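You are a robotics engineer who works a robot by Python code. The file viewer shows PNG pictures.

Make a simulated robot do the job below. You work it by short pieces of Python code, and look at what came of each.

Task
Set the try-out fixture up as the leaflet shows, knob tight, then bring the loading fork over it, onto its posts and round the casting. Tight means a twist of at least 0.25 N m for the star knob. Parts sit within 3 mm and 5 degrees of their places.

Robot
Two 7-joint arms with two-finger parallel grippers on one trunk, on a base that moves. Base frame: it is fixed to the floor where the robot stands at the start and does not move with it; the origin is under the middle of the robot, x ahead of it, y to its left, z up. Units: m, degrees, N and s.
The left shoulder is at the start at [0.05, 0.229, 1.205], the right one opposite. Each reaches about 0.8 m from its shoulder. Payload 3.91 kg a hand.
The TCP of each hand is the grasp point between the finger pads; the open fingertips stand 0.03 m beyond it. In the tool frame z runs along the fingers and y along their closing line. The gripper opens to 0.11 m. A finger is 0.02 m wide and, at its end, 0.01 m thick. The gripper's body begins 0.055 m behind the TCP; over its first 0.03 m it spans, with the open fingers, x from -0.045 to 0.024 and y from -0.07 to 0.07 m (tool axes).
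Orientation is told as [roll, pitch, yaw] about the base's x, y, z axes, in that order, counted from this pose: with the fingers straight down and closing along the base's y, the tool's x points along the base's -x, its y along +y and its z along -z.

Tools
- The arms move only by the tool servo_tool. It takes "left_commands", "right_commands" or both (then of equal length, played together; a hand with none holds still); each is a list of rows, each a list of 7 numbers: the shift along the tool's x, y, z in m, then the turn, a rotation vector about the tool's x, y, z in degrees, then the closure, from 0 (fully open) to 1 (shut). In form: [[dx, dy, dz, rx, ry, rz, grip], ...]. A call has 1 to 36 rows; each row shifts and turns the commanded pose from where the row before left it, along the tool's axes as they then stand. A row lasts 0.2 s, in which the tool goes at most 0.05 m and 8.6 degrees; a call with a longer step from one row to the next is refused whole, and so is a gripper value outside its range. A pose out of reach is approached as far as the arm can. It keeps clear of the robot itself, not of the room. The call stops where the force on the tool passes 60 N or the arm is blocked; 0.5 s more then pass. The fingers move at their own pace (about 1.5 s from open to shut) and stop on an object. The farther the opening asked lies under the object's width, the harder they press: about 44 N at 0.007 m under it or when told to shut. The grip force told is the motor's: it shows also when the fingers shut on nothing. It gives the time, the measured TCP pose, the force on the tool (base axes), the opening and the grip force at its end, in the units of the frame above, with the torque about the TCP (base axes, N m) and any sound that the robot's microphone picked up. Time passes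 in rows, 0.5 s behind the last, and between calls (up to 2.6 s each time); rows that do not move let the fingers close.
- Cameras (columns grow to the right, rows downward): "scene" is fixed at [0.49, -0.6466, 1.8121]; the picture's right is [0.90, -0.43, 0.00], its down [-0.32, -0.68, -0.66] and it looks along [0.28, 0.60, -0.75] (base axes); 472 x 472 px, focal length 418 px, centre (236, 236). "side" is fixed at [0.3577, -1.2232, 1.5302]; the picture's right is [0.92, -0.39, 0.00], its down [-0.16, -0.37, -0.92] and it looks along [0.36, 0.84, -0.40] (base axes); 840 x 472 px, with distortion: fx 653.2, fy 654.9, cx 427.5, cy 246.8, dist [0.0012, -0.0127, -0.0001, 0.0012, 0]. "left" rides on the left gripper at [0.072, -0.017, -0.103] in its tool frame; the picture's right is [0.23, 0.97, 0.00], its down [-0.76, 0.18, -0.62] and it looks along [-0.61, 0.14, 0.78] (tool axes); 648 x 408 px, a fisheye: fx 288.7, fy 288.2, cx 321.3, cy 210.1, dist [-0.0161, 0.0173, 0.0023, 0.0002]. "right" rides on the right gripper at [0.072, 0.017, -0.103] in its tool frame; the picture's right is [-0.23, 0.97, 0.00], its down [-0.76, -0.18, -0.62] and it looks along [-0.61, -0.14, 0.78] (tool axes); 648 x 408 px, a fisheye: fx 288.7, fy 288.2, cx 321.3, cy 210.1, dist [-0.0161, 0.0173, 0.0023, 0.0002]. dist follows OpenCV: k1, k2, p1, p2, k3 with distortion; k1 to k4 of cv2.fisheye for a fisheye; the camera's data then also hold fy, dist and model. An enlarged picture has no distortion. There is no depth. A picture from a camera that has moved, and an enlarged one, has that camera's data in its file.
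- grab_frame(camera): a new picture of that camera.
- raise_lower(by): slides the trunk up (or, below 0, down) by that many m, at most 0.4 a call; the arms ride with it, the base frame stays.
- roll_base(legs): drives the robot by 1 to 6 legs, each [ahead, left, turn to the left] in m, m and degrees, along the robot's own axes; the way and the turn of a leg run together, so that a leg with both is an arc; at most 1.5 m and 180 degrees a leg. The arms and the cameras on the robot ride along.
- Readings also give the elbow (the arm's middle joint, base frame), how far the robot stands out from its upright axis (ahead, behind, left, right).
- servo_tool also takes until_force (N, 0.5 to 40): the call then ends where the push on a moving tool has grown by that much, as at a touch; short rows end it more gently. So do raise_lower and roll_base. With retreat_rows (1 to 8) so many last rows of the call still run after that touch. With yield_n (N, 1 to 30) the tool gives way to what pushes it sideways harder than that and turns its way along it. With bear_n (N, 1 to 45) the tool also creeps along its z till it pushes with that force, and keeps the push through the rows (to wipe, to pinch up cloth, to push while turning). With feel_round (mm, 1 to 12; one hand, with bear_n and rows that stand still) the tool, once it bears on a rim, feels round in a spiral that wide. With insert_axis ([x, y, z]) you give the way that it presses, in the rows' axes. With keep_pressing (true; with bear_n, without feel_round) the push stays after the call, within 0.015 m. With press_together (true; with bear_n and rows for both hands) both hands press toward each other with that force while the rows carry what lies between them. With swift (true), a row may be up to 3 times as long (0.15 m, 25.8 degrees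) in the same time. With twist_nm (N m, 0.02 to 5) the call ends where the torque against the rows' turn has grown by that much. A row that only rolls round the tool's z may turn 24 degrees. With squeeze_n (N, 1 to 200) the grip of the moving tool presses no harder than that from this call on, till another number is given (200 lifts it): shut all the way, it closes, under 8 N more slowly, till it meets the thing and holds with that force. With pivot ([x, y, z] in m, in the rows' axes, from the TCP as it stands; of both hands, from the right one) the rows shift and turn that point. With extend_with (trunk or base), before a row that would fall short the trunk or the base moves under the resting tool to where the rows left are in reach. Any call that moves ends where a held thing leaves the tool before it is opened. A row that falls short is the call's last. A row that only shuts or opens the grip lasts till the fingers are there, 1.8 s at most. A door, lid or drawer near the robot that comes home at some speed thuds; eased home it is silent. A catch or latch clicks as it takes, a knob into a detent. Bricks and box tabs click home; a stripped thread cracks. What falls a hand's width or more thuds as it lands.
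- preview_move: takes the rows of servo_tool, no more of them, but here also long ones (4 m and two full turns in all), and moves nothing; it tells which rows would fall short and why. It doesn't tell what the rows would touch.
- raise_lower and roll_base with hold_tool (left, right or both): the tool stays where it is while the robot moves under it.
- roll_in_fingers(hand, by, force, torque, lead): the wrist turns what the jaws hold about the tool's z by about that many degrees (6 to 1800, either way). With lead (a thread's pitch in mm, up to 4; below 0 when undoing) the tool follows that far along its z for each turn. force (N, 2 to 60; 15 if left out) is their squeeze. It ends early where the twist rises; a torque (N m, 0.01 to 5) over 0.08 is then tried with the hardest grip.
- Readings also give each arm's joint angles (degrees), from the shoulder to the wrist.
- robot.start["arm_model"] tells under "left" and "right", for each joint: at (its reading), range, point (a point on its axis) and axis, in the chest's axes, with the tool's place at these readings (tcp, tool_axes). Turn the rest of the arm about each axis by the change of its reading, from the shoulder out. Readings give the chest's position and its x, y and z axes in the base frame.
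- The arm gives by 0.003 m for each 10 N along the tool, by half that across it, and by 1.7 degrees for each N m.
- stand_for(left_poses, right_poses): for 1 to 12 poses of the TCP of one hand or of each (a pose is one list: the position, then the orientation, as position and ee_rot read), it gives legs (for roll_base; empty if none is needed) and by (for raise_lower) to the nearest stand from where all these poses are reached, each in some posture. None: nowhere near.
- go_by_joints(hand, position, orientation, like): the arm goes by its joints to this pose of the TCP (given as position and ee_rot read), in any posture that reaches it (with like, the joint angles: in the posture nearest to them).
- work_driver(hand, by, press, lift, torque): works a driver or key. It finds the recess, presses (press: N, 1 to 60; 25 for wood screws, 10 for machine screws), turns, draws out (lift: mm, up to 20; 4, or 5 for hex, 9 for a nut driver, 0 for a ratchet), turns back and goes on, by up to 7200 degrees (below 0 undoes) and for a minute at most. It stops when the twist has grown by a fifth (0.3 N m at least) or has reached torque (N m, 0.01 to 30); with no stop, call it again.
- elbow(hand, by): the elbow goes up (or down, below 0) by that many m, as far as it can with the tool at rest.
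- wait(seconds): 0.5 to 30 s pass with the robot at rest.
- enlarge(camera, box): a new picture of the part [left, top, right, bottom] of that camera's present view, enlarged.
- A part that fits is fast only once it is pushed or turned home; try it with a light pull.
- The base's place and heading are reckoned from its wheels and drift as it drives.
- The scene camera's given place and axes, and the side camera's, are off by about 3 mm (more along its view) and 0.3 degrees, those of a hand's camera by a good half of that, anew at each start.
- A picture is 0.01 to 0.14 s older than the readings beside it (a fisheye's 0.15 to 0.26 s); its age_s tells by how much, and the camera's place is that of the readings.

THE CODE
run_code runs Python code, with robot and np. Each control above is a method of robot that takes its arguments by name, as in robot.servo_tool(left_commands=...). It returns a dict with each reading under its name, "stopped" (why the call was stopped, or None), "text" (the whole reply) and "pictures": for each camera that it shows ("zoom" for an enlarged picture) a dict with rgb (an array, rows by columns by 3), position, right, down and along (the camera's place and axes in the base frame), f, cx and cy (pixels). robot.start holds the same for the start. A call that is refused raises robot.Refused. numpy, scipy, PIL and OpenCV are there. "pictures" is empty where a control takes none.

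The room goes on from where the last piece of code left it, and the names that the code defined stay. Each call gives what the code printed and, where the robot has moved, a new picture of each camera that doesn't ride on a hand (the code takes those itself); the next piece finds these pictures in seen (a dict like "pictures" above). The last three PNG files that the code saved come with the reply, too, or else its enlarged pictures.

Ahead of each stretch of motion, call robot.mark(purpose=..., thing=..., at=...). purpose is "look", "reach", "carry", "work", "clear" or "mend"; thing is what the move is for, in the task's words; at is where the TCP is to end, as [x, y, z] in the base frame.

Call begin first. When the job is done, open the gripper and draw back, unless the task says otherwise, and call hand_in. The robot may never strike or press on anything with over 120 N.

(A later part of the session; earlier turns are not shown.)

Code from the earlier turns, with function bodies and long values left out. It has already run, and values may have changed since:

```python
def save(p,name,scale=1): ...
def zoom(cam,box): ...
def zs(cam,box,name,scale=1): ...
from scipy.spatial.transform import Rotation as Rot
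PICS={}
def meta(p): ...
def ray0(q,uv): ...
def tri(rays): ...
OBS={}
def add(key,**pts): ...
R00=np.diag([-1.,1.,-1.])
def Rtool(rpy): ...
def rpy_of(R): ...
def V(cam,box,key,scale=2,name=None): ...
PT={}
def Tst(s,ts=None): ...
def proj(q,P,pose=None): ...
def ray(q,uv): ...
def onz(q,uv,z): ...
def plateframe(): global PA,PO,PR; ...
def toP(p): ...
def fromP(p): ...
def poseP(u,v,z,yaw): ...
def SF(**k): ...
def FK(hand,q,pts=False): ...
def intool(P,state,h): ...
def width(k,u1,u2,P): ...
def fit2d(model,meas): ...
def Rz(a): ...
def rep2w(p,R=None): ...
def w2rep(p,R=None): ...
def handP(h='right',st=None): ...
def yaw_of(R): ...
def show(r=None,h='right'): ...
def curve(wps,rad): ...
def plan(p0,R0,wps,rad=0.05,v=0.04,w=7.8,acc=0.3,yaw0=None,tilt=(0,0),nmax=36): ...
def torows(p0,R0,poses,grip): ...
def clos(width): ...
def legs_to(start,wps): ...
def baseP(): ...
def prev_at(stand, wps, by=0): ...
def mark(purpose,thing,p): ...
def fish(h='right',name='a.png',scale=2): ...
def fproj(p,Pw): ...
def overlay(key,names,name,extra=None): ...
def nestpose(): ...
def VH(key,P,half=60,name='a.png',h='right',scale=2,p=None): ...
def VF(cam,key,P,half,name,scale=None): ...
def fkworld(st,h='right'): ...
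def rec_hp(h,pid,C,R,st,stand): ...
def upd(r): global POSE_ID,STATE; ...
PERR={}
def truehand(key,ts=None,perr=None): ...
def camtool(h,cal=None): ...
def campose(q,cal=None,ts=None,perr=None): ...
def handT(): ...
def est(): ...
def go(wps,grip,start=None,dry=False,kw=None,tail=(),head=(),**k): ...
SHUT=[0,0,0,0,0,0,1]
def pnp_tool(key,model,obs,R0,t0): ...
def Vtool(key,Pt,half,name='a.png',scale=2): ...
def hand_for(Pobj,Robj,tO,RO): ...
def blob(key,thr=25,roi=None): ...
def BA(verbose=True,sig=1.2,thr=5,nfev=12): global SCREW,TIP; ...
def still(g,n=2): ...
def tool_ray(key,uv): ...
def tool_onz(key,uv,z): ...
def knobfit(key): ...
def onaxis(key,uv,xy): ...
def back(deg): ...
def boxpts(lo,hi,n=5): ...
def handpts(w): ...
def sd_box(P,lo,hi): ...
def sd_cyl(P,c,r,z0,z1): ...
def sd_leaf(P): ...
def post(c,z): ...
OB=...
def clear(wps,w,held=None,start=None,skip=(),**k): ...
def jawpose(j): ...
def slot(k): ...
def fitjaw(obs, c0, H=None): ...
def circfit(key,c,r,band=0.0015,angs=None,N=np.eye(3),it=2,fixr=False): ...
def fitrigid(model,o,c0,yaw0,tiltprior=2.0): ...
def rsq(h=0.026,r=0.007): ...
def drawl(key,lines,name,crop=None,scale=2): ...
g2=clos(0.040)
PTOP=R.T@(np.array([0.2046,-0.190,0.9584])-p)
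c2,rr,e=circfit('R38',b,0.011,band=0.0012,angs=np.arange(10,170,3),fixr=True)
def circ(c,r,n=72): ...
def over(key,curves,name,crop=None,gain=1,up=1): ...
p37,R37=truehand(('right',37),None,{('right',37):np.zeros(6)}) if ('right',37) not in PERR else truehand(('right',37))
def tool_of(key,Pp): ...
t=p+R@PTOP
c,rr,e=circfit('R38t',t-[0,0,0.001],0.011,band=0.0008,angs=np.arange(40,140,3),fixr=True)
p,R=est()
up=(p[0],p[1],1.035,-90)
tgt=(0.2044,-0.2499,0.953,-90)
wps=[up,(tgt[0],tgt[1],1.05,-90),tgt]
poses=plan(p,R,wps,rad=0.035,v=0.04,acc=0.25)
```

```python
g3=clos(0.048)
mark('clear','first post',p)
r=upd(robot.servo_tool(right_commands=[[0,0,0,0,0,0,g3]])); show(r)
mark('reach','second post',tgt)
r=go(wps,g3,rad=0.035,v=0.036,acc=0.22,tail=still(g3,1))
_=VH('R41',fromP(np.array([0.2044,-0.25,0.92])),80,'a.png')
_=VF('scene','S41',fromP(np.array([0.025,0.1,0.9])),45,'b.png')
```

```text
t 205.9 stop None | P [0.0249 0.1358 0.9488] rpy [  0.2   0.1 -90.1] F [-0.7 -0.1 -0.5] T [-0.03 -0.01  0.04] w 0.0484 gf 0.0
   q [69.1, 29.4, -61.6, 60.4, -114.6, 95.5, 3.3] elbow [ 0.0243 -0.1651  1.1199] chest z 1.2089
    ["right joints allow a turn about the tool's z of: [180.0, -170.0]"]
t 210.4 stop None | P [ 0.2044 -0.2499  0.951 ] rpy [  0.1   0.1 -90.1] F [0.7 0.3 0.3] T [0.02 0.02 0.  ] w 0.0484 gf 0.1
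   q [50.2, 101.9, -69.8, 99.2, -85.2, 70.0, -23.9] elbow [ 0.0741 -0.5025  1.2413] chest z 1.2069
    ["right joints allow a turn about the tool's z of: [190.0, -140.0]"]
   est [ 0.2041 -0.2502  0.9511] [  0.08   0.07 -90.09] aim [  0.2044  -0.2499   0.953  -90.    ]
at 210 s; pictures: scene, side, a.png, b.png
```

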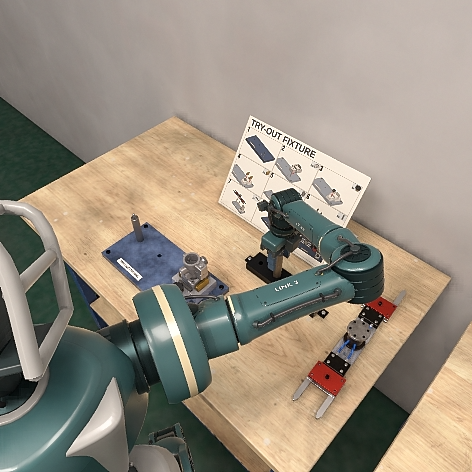

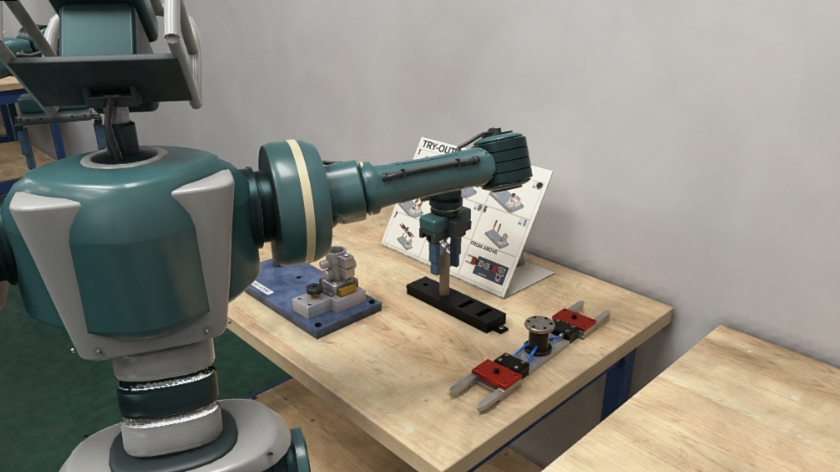

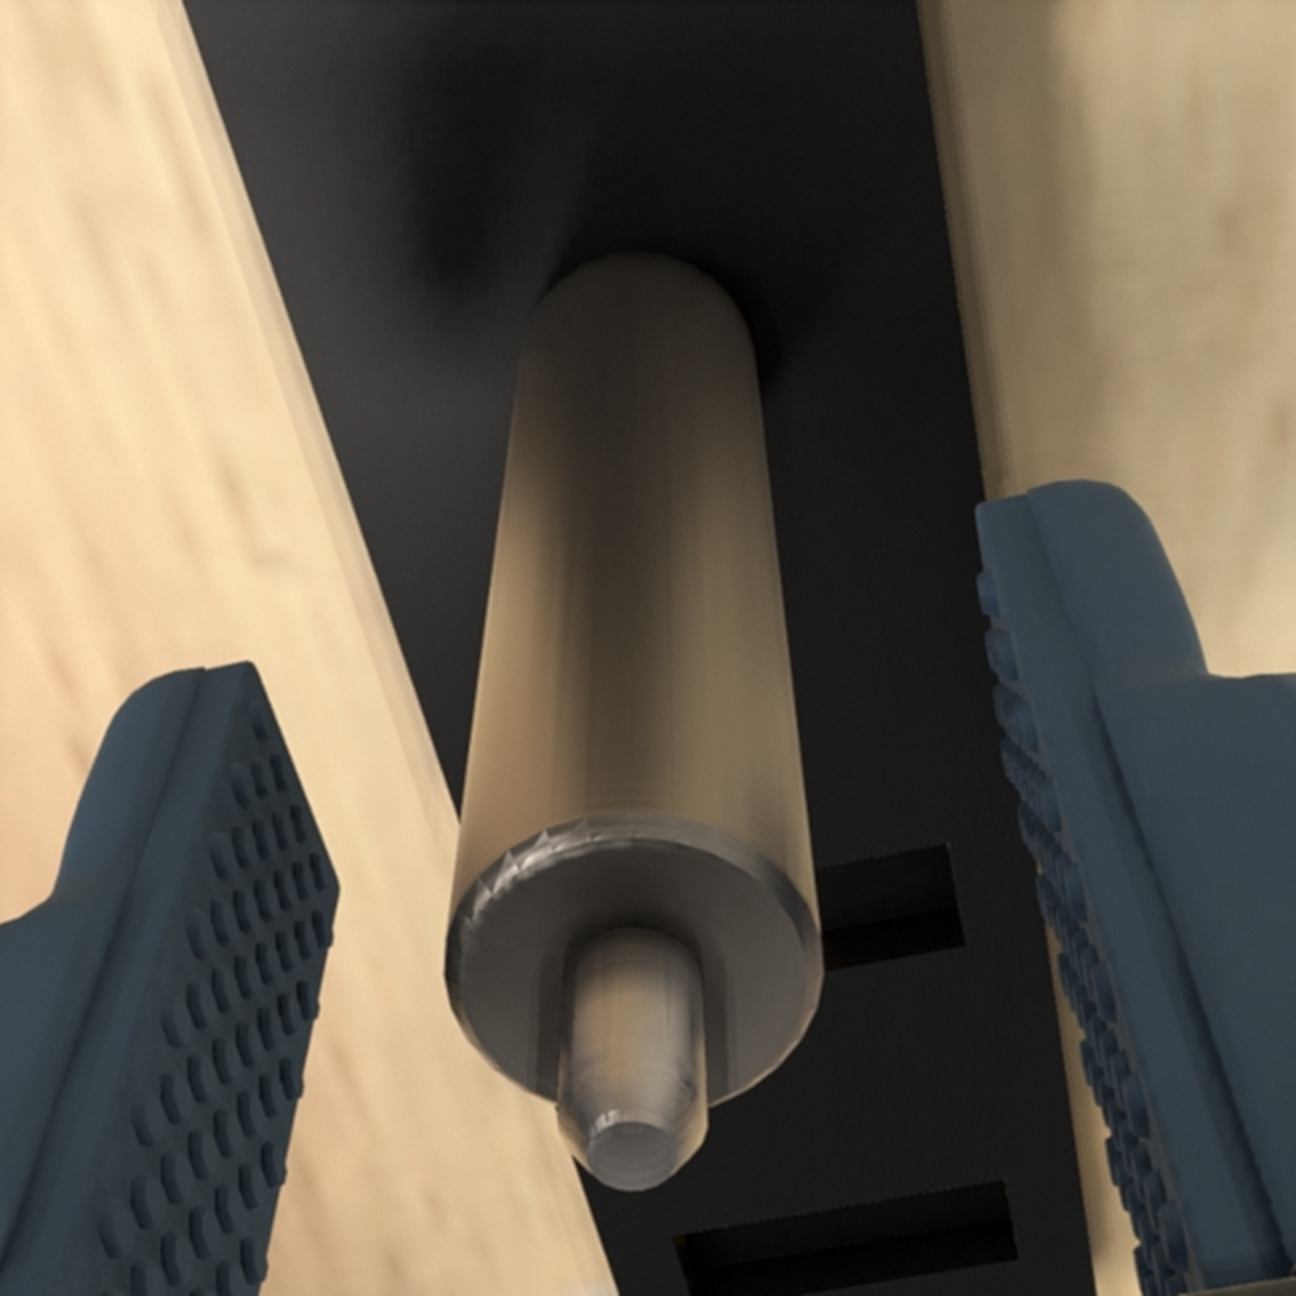

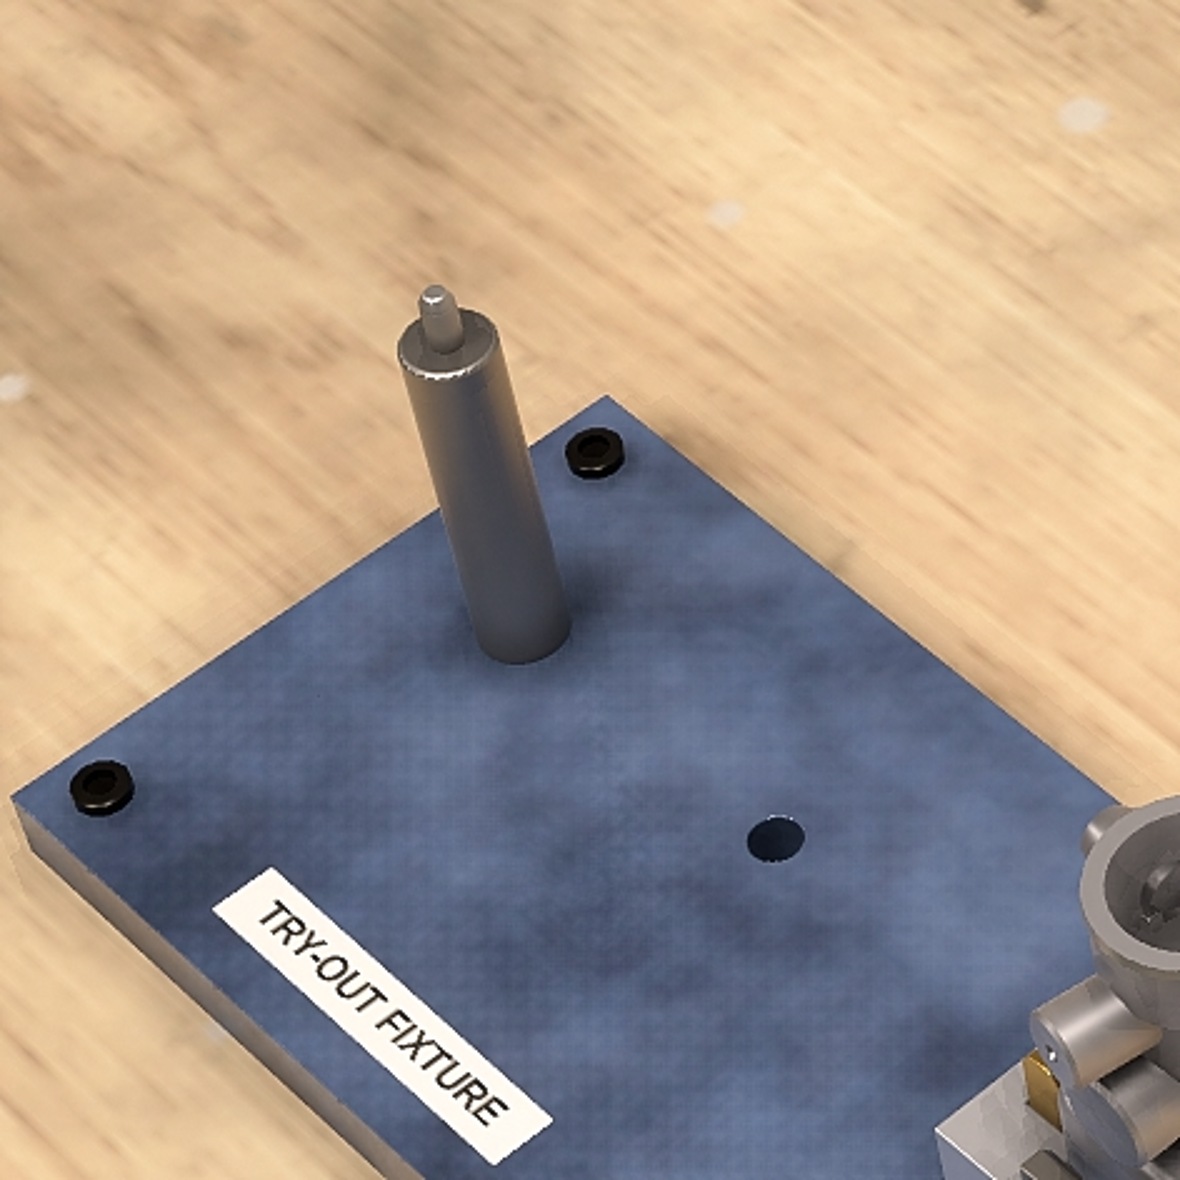

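```python
add('R41',po2=(632,1154)); PICS['R41']['sig']=3
c,rr,e=circfit('R41',(0.2044,-0.2499,0.8635),0.011,band=0.0012,angs=np.arange(20,160,3),fixr=True); print('foot',c,rr,e,tool_of('R41',c))
ct,rr,e=circfit('R41',(0.2044,-0.2499,0.9574),0.011,band=0.0006,angs=np.r_[np.arange(170,230,3),np.arange(310,370,3)],fixr=True); print('top',ct,rr,e,tool_of('R41',ct))
print('tip',toP(onz('R41',(632,1154),0.9737)))
over('R41',[(circ(c,0.011),'lime'),(circ(ct,0.011),'red')],'a.png',gain=1.5)
print(toP(onz('S41',(433,292),0.9698)), toP(onz('S41',(448,345),0.9545)))
```

```text
foot [ 0.2043 -0.2483  0.8635] 0.011 4.928718990985896e-05 [0.0021 0.0004 0.0877]
top [ 0.2047 -0.2492  0.9574] 0.011 0.00013738235477236526 [ 0.0013  0.0009 -0.0062]
tip [ 0.2047 -0.2456  0.9737]
[0.0248 0.1353 0.9698] [0.0244 0.1341 0.9545]
at 210 s; pictures: a.png
```

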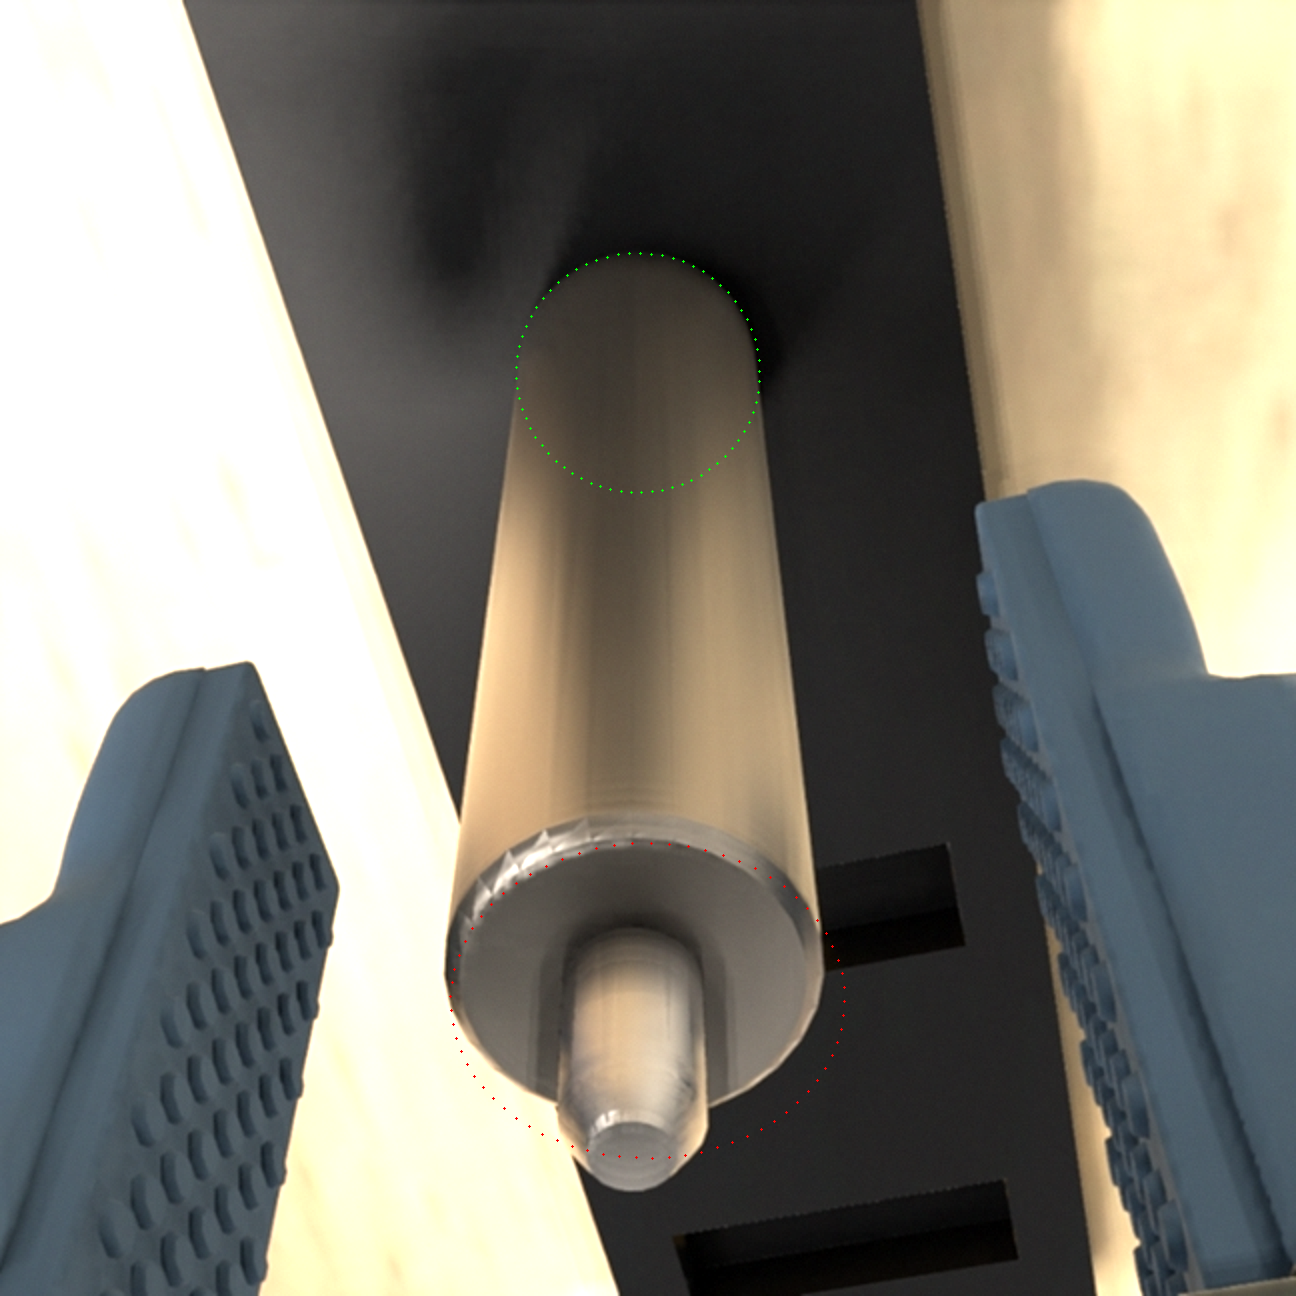

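```python
q=robot.grab_frame(camera='right'); print(q['text'][:1500])
pp=q['pictures']['right']; print({k:v for k,v in pp.items() if k!='rgb'})
print(PICS['R41']['position'] if 'position' in PICS['R41'] else PICS['R41'].keys())
_=VH('R41b',fromP(np.array([0.2044,-0.25,0.92])),80,'a.png')
over('R41b',[(circ((0.2044,-0.2499,0.8635),0.011),'lime'),(circ((0.2044,-0.2499,0.9574),0.011),'red')],'a.png',gain=1.5)
_=VF('side','D41',fromP(np.array([0.2046,-0.25,0.93])),50,'b.png')
p,R=est()
tips=[p+R@np.array([sx*0.0095,sy*(0.0484/2),0.0306]) for sx in(1,-1) for sy in (1,-1)]
over('D41',[(tips,'red'),(circ((0.2044,-0.2499,0.9584),0.011,24),'lime')],'b.png')
```

```text
taken
{'position': array([0.8776, 0.017 , 1.0543]), 'right': array([0.9908, 0.1353, 0.0009]), 'down': array([ 0.1054, -0.776 ,  0.6219]), 'along': array([ 0.0848, -0.616 , -0.7831]), 'f': 288.7, 'cx': 321.3, 'cy': 210.1, 'fy': 288.2, 'dist': array([-0.0161,  0.0173,  0.0023,  0.0002]), 'model': 'fisheye', 'age_s': 0.246}
dict_keys(['cam', 'rgb', 'C', 'R', 'f', 'cx', 'cy', 'raw', 'tcp', 'rot', 'stand', 'pose_id', 'state', 'sig'])
at 210 s; pictures: a.png, b.png
```

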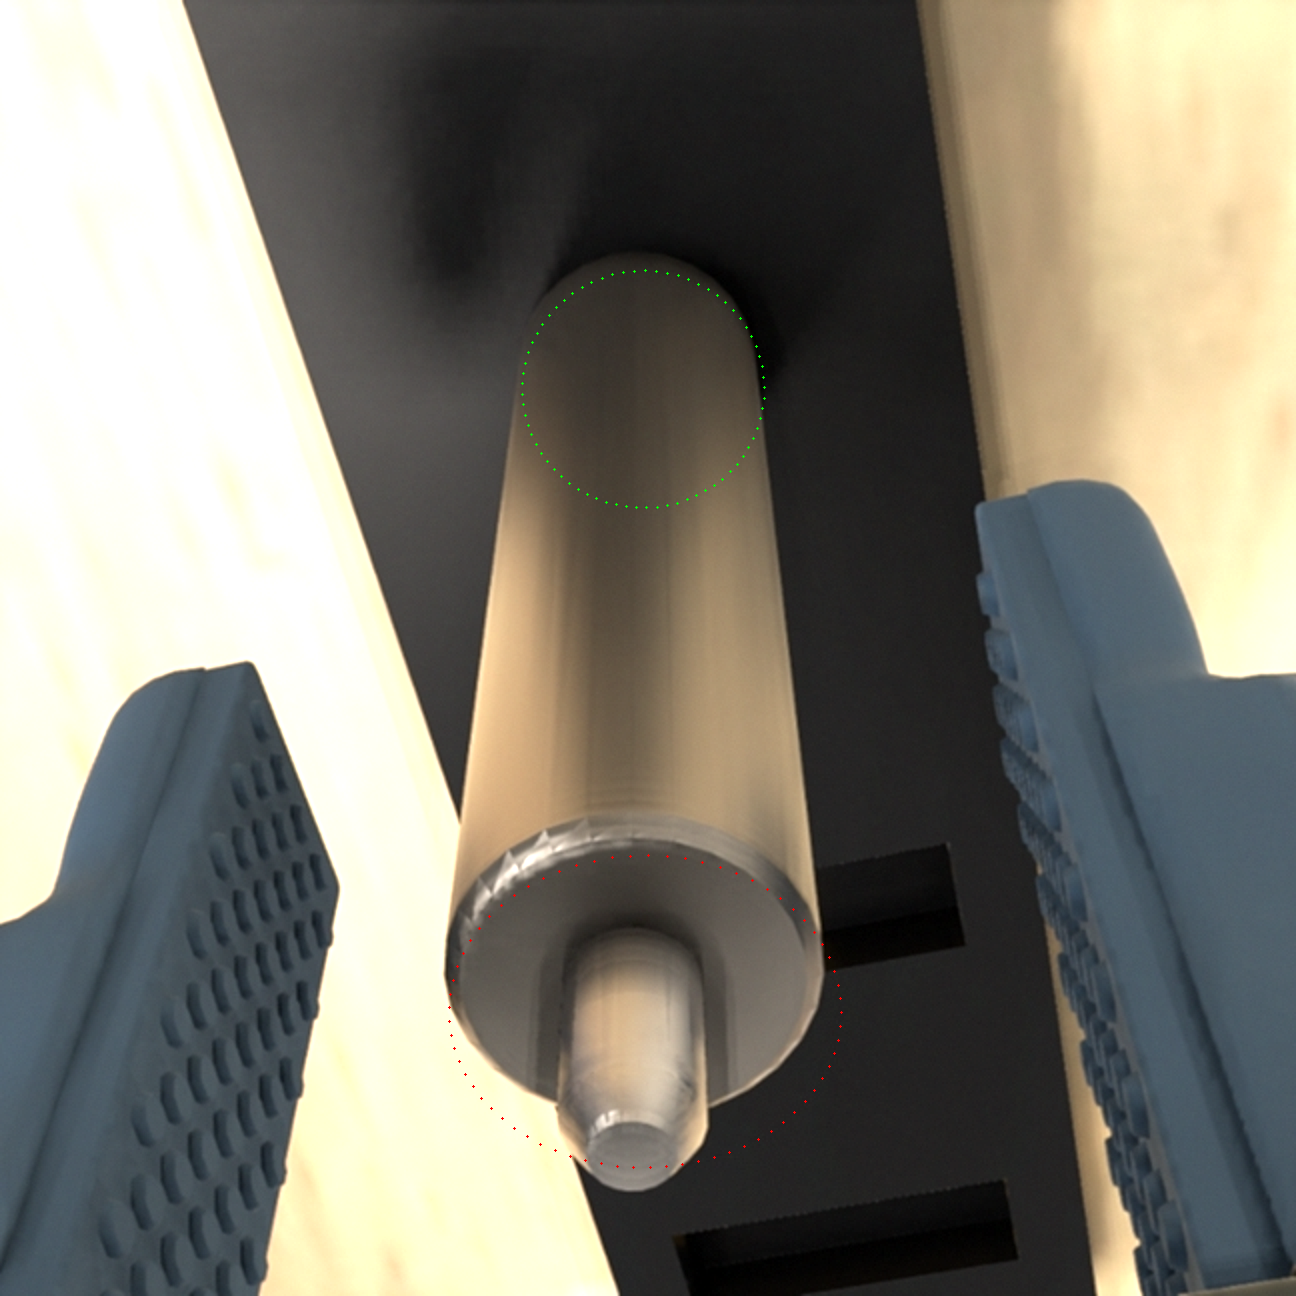

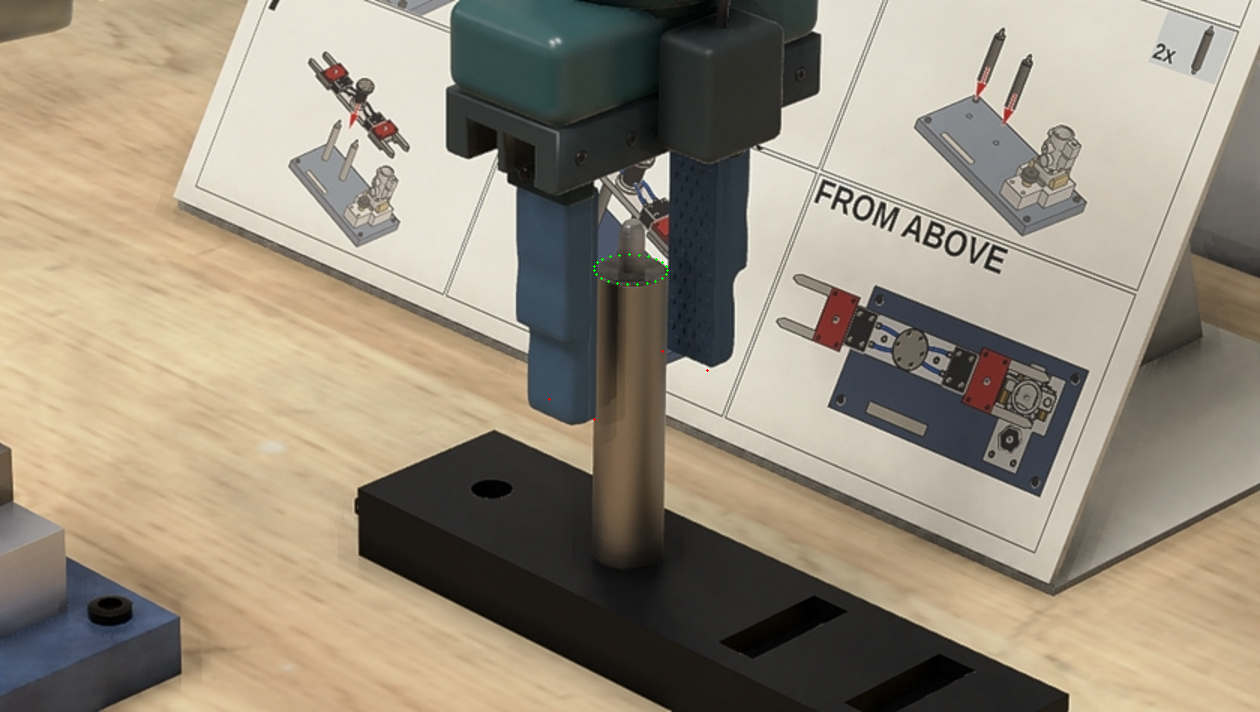

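```python
r=upd(robot.servo_tool(right_commands=[SHUT,SHUT])); show(r)
_=VH('R42',fromP(np.array([0.2044,-0.25,0.92])),80,'a.png')
def postfit(key,guess_top=(0,0,-0.0045)):
    """post axis in the tool frame from its foot and head outlines"""
    pid=('right',PICS[key]['pose_id']); pp,RR=truehand(pid,None,{pid:PERR.get(pid,np.zeros(6))}); return toP(pp),PR.T@RR
print(est())
over('R42',[(circ((0.2044,-0.2499,0.8635),0.011),'lime'),(circ((0.2044,-0.2499,0.9574),0.011),'red')],'a.png',gain=1.5)
```

```text
t 211.4 stop None | P [ 0.2043 -0.2499  0.9513] rpy [  0.2   0.1 -90.1] F [-0.7  0.4 -0.2] T [ 0.01 -0.01 -0.03] w 0.0215 gf 44.3
   q [50.2, 102.0, -69.8, 99.3, -85.2, 70.0, -23.8] elbow [ 0.0726 -0.5018  1.2397] chest z 1.2069
    ["right joints allow a turn about the tool's z of: [190.0, -140.0]"]
(array([ 0.2039, -0.2502,  0.9513]), array([[ 0.0014,  1.    ,  0.0023],
       [ 1.    , -0.0014,  0.0015],
       [ 0.0015,  0.0023, -1.    ]]))
at 211 s; pictures: scene, side, a.png
```

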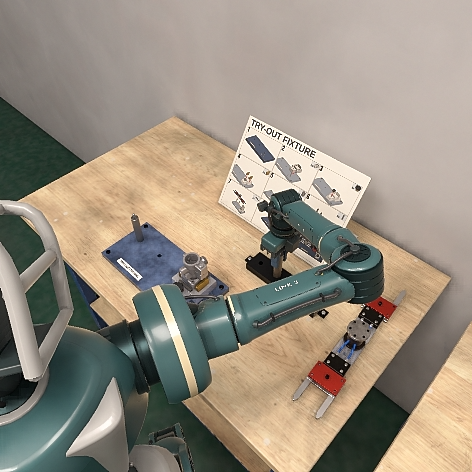

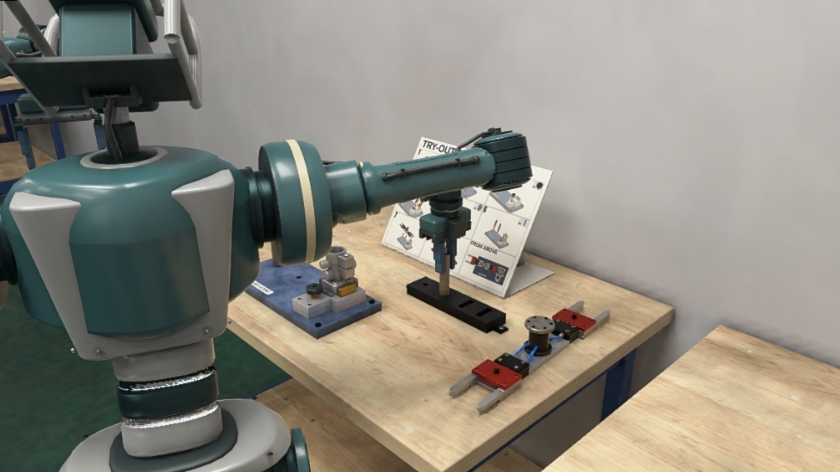

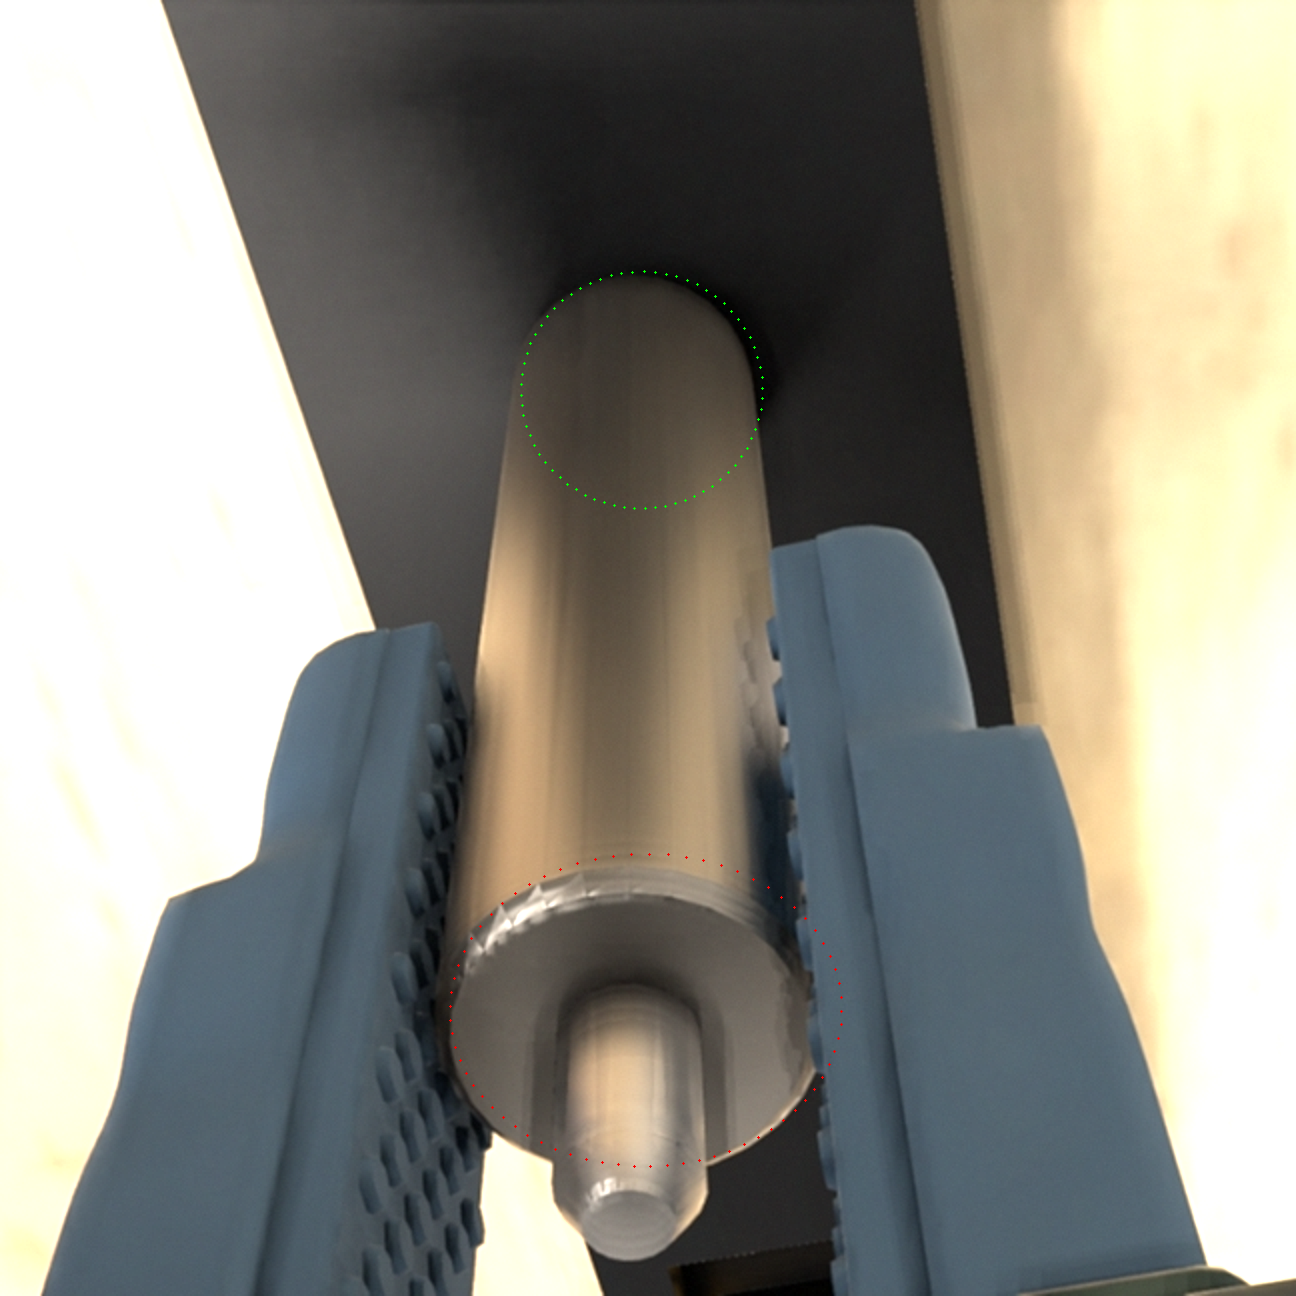

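```python
OBS['po2'].pop('R41',None)
p,R=est()
c,rr,e=circfit('R42',(0.2040,-0.2501,0.8635),0.011,band=0.0010,angs=np.arange(20,160,3),fixr=True); print('foot',c,rr,e,tool_of('R42',c))
PB=tool_of('R42',c)+[0,0,0.001]; print(PB)
tl=Rot.from_matrix(R@(Rz(rpy_of(R)[2])@R00).T).as_rotvec(); tilt=tuple(np.degrees(tl[:2])); print(tilt)
off=R@PB
tgt=(0.025-off[0],0.0453-off[1],0.8586+0.025-off[2],-90)
wps=[(p[0],p[1],p[2]+0.060,-90),(0.135,-0.05,p[2]+0.058,-90),(tgt[0]+0.025,tgt[1]-0.018,p[2]+0.05,-90),tgt]
heldpost=np.vstack([boxpts([-0.011+PB[0],-0.011,-0.02],[0.011+PB[0],0.011,PB[2]]),boxpts([-0.006+PB[0],-0.006,PB[2]],[0.006+PB[0],0.006,PB[2]+0.017])])
clear(wps,0.022,held=heldpost,skip=('post2',),rad=0.03,tilt=tilt)
poses=plan(p,R,wps,rad=0.03,v=0.034,acc=0.2,tilt=tilt); print(np.round([x[0] for x in poses],4))
rows=go(wps,1,rad=0.03,v=0.034,acc=0.2,tilt=tilt,dry=True)
```

```text
foot [ 0.2035 -0.2501  0.8635] 0.011 4.0969583845057445e-05 [ 0.0003 -0.0001  0.0879]
[ 0.0003 -0.0001  0.0889]
(np.float64(0.08388418861799853), np.float64(-0.1322716919501362))
{'held:table': (7.5, 0.0), 'held:rack': (-15.5, 0.0), 'held:plate': (8.1, 0.98)}
[[ 0.2039 -0.2502  0.9563]
 [ 0.2039 -0.2502  0.9679]
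 [ 0.2038 -0.25    0.9861]
 [ 0.2001 -0.2391  1.007 ]
 [ 0.1901 -0.21    1.0109]
 [ 0.1793 -0.1787  1.0106]
 [ 0.1685 -0.1474  1.0103]
 [ 0.1578 -0.1161  1.01  ]
 [ 0.147  -0.0848  1.0097]
 [ 0.1336 -0.0547  1.009 ]
 [ 0.1123 -0.0295  1.0072]
 [ 0.0878 -0.0074  1.0049]
 [ 0.0645  0.0136  1.0021]
 [ 0.0466  0.0286  0.994 ]
 [ 0.0348  0.0377  0.9837]
 [ 0.0279  0.0427  0.9759]
 [ 0.0249  0.0449  0.9725]]
17 rows; every row is in reach
at 211 s; pictures: scene, side
```

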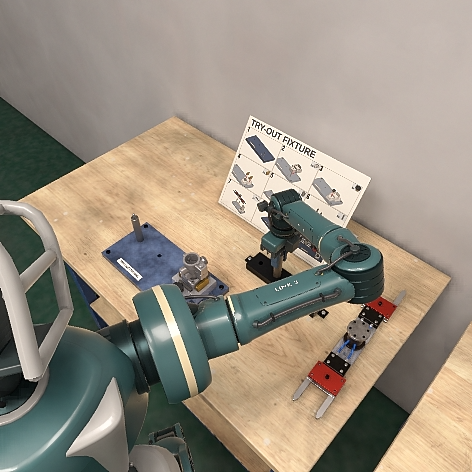

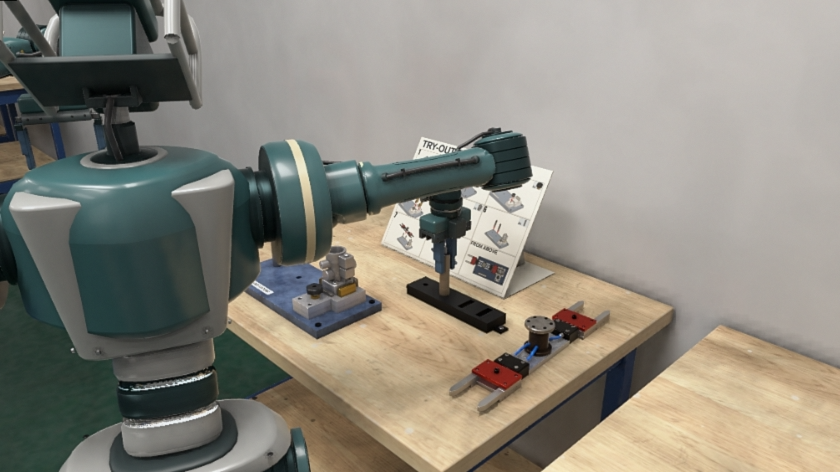

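```python
mark('carry','second post',(tgt[0],tgt[1],0.9475))
r=go(wps,1,rad=0.03,v=0.034,acc=0.2,tilt=tilt,tail=still(1))
_=VH('R43',fromP(np.array([0.025,0.0453,0.868])),40,'a.png')
_=VH('R43w',fromP(np.array([-0.005,0.085,0.86])),130,'b.png')
_=VF('scene','S43',fromP(np.array([0.025,0.08,0.89])),45,'c.png')
print({n:np.round(proj('R43w',PT[n])) for n in ('pFL','pBL','lab1','lab2','lab3','lab4','h1','h2')})
```

```text
t 215.3 stop None | P [0.0268 0.0435 0.974 ] rpy [ -0.3   0.3 -90.1] F [-0.9 -1.  -2.9] T [ 0.02 -0.01  0.  ] w 0.0215 gf 44.1
   q [65.6, 48.2, -62.1, 88.8, -106.1, 98.2, 13.7] elbow [ 0.0768 -0.2505  1.1233] chest z 1.2069
    ["right joints allow a turn about the tool's z of: [160.0, -180.0]"]
   est [0.0259 0.0436 0.9741] [ -0.31   0.24 -90.06] aim [  0.0249   0.0449   0.9725 -90.    ]
{'pFL': array([  7., 103.]), 'pBL': array([1172., -359.]), 'lab1': array([318., 552.]), 'lab2': array([399., 528.]), 'lab3': array([ 632., 1023.]), 'lab4': array([ 569., 1036.]), 'h1': array([815., 275.]), 'h2': array([944., 839.])}
at 215 s; pictures: scene, side, a.png, b.png, c.png
```

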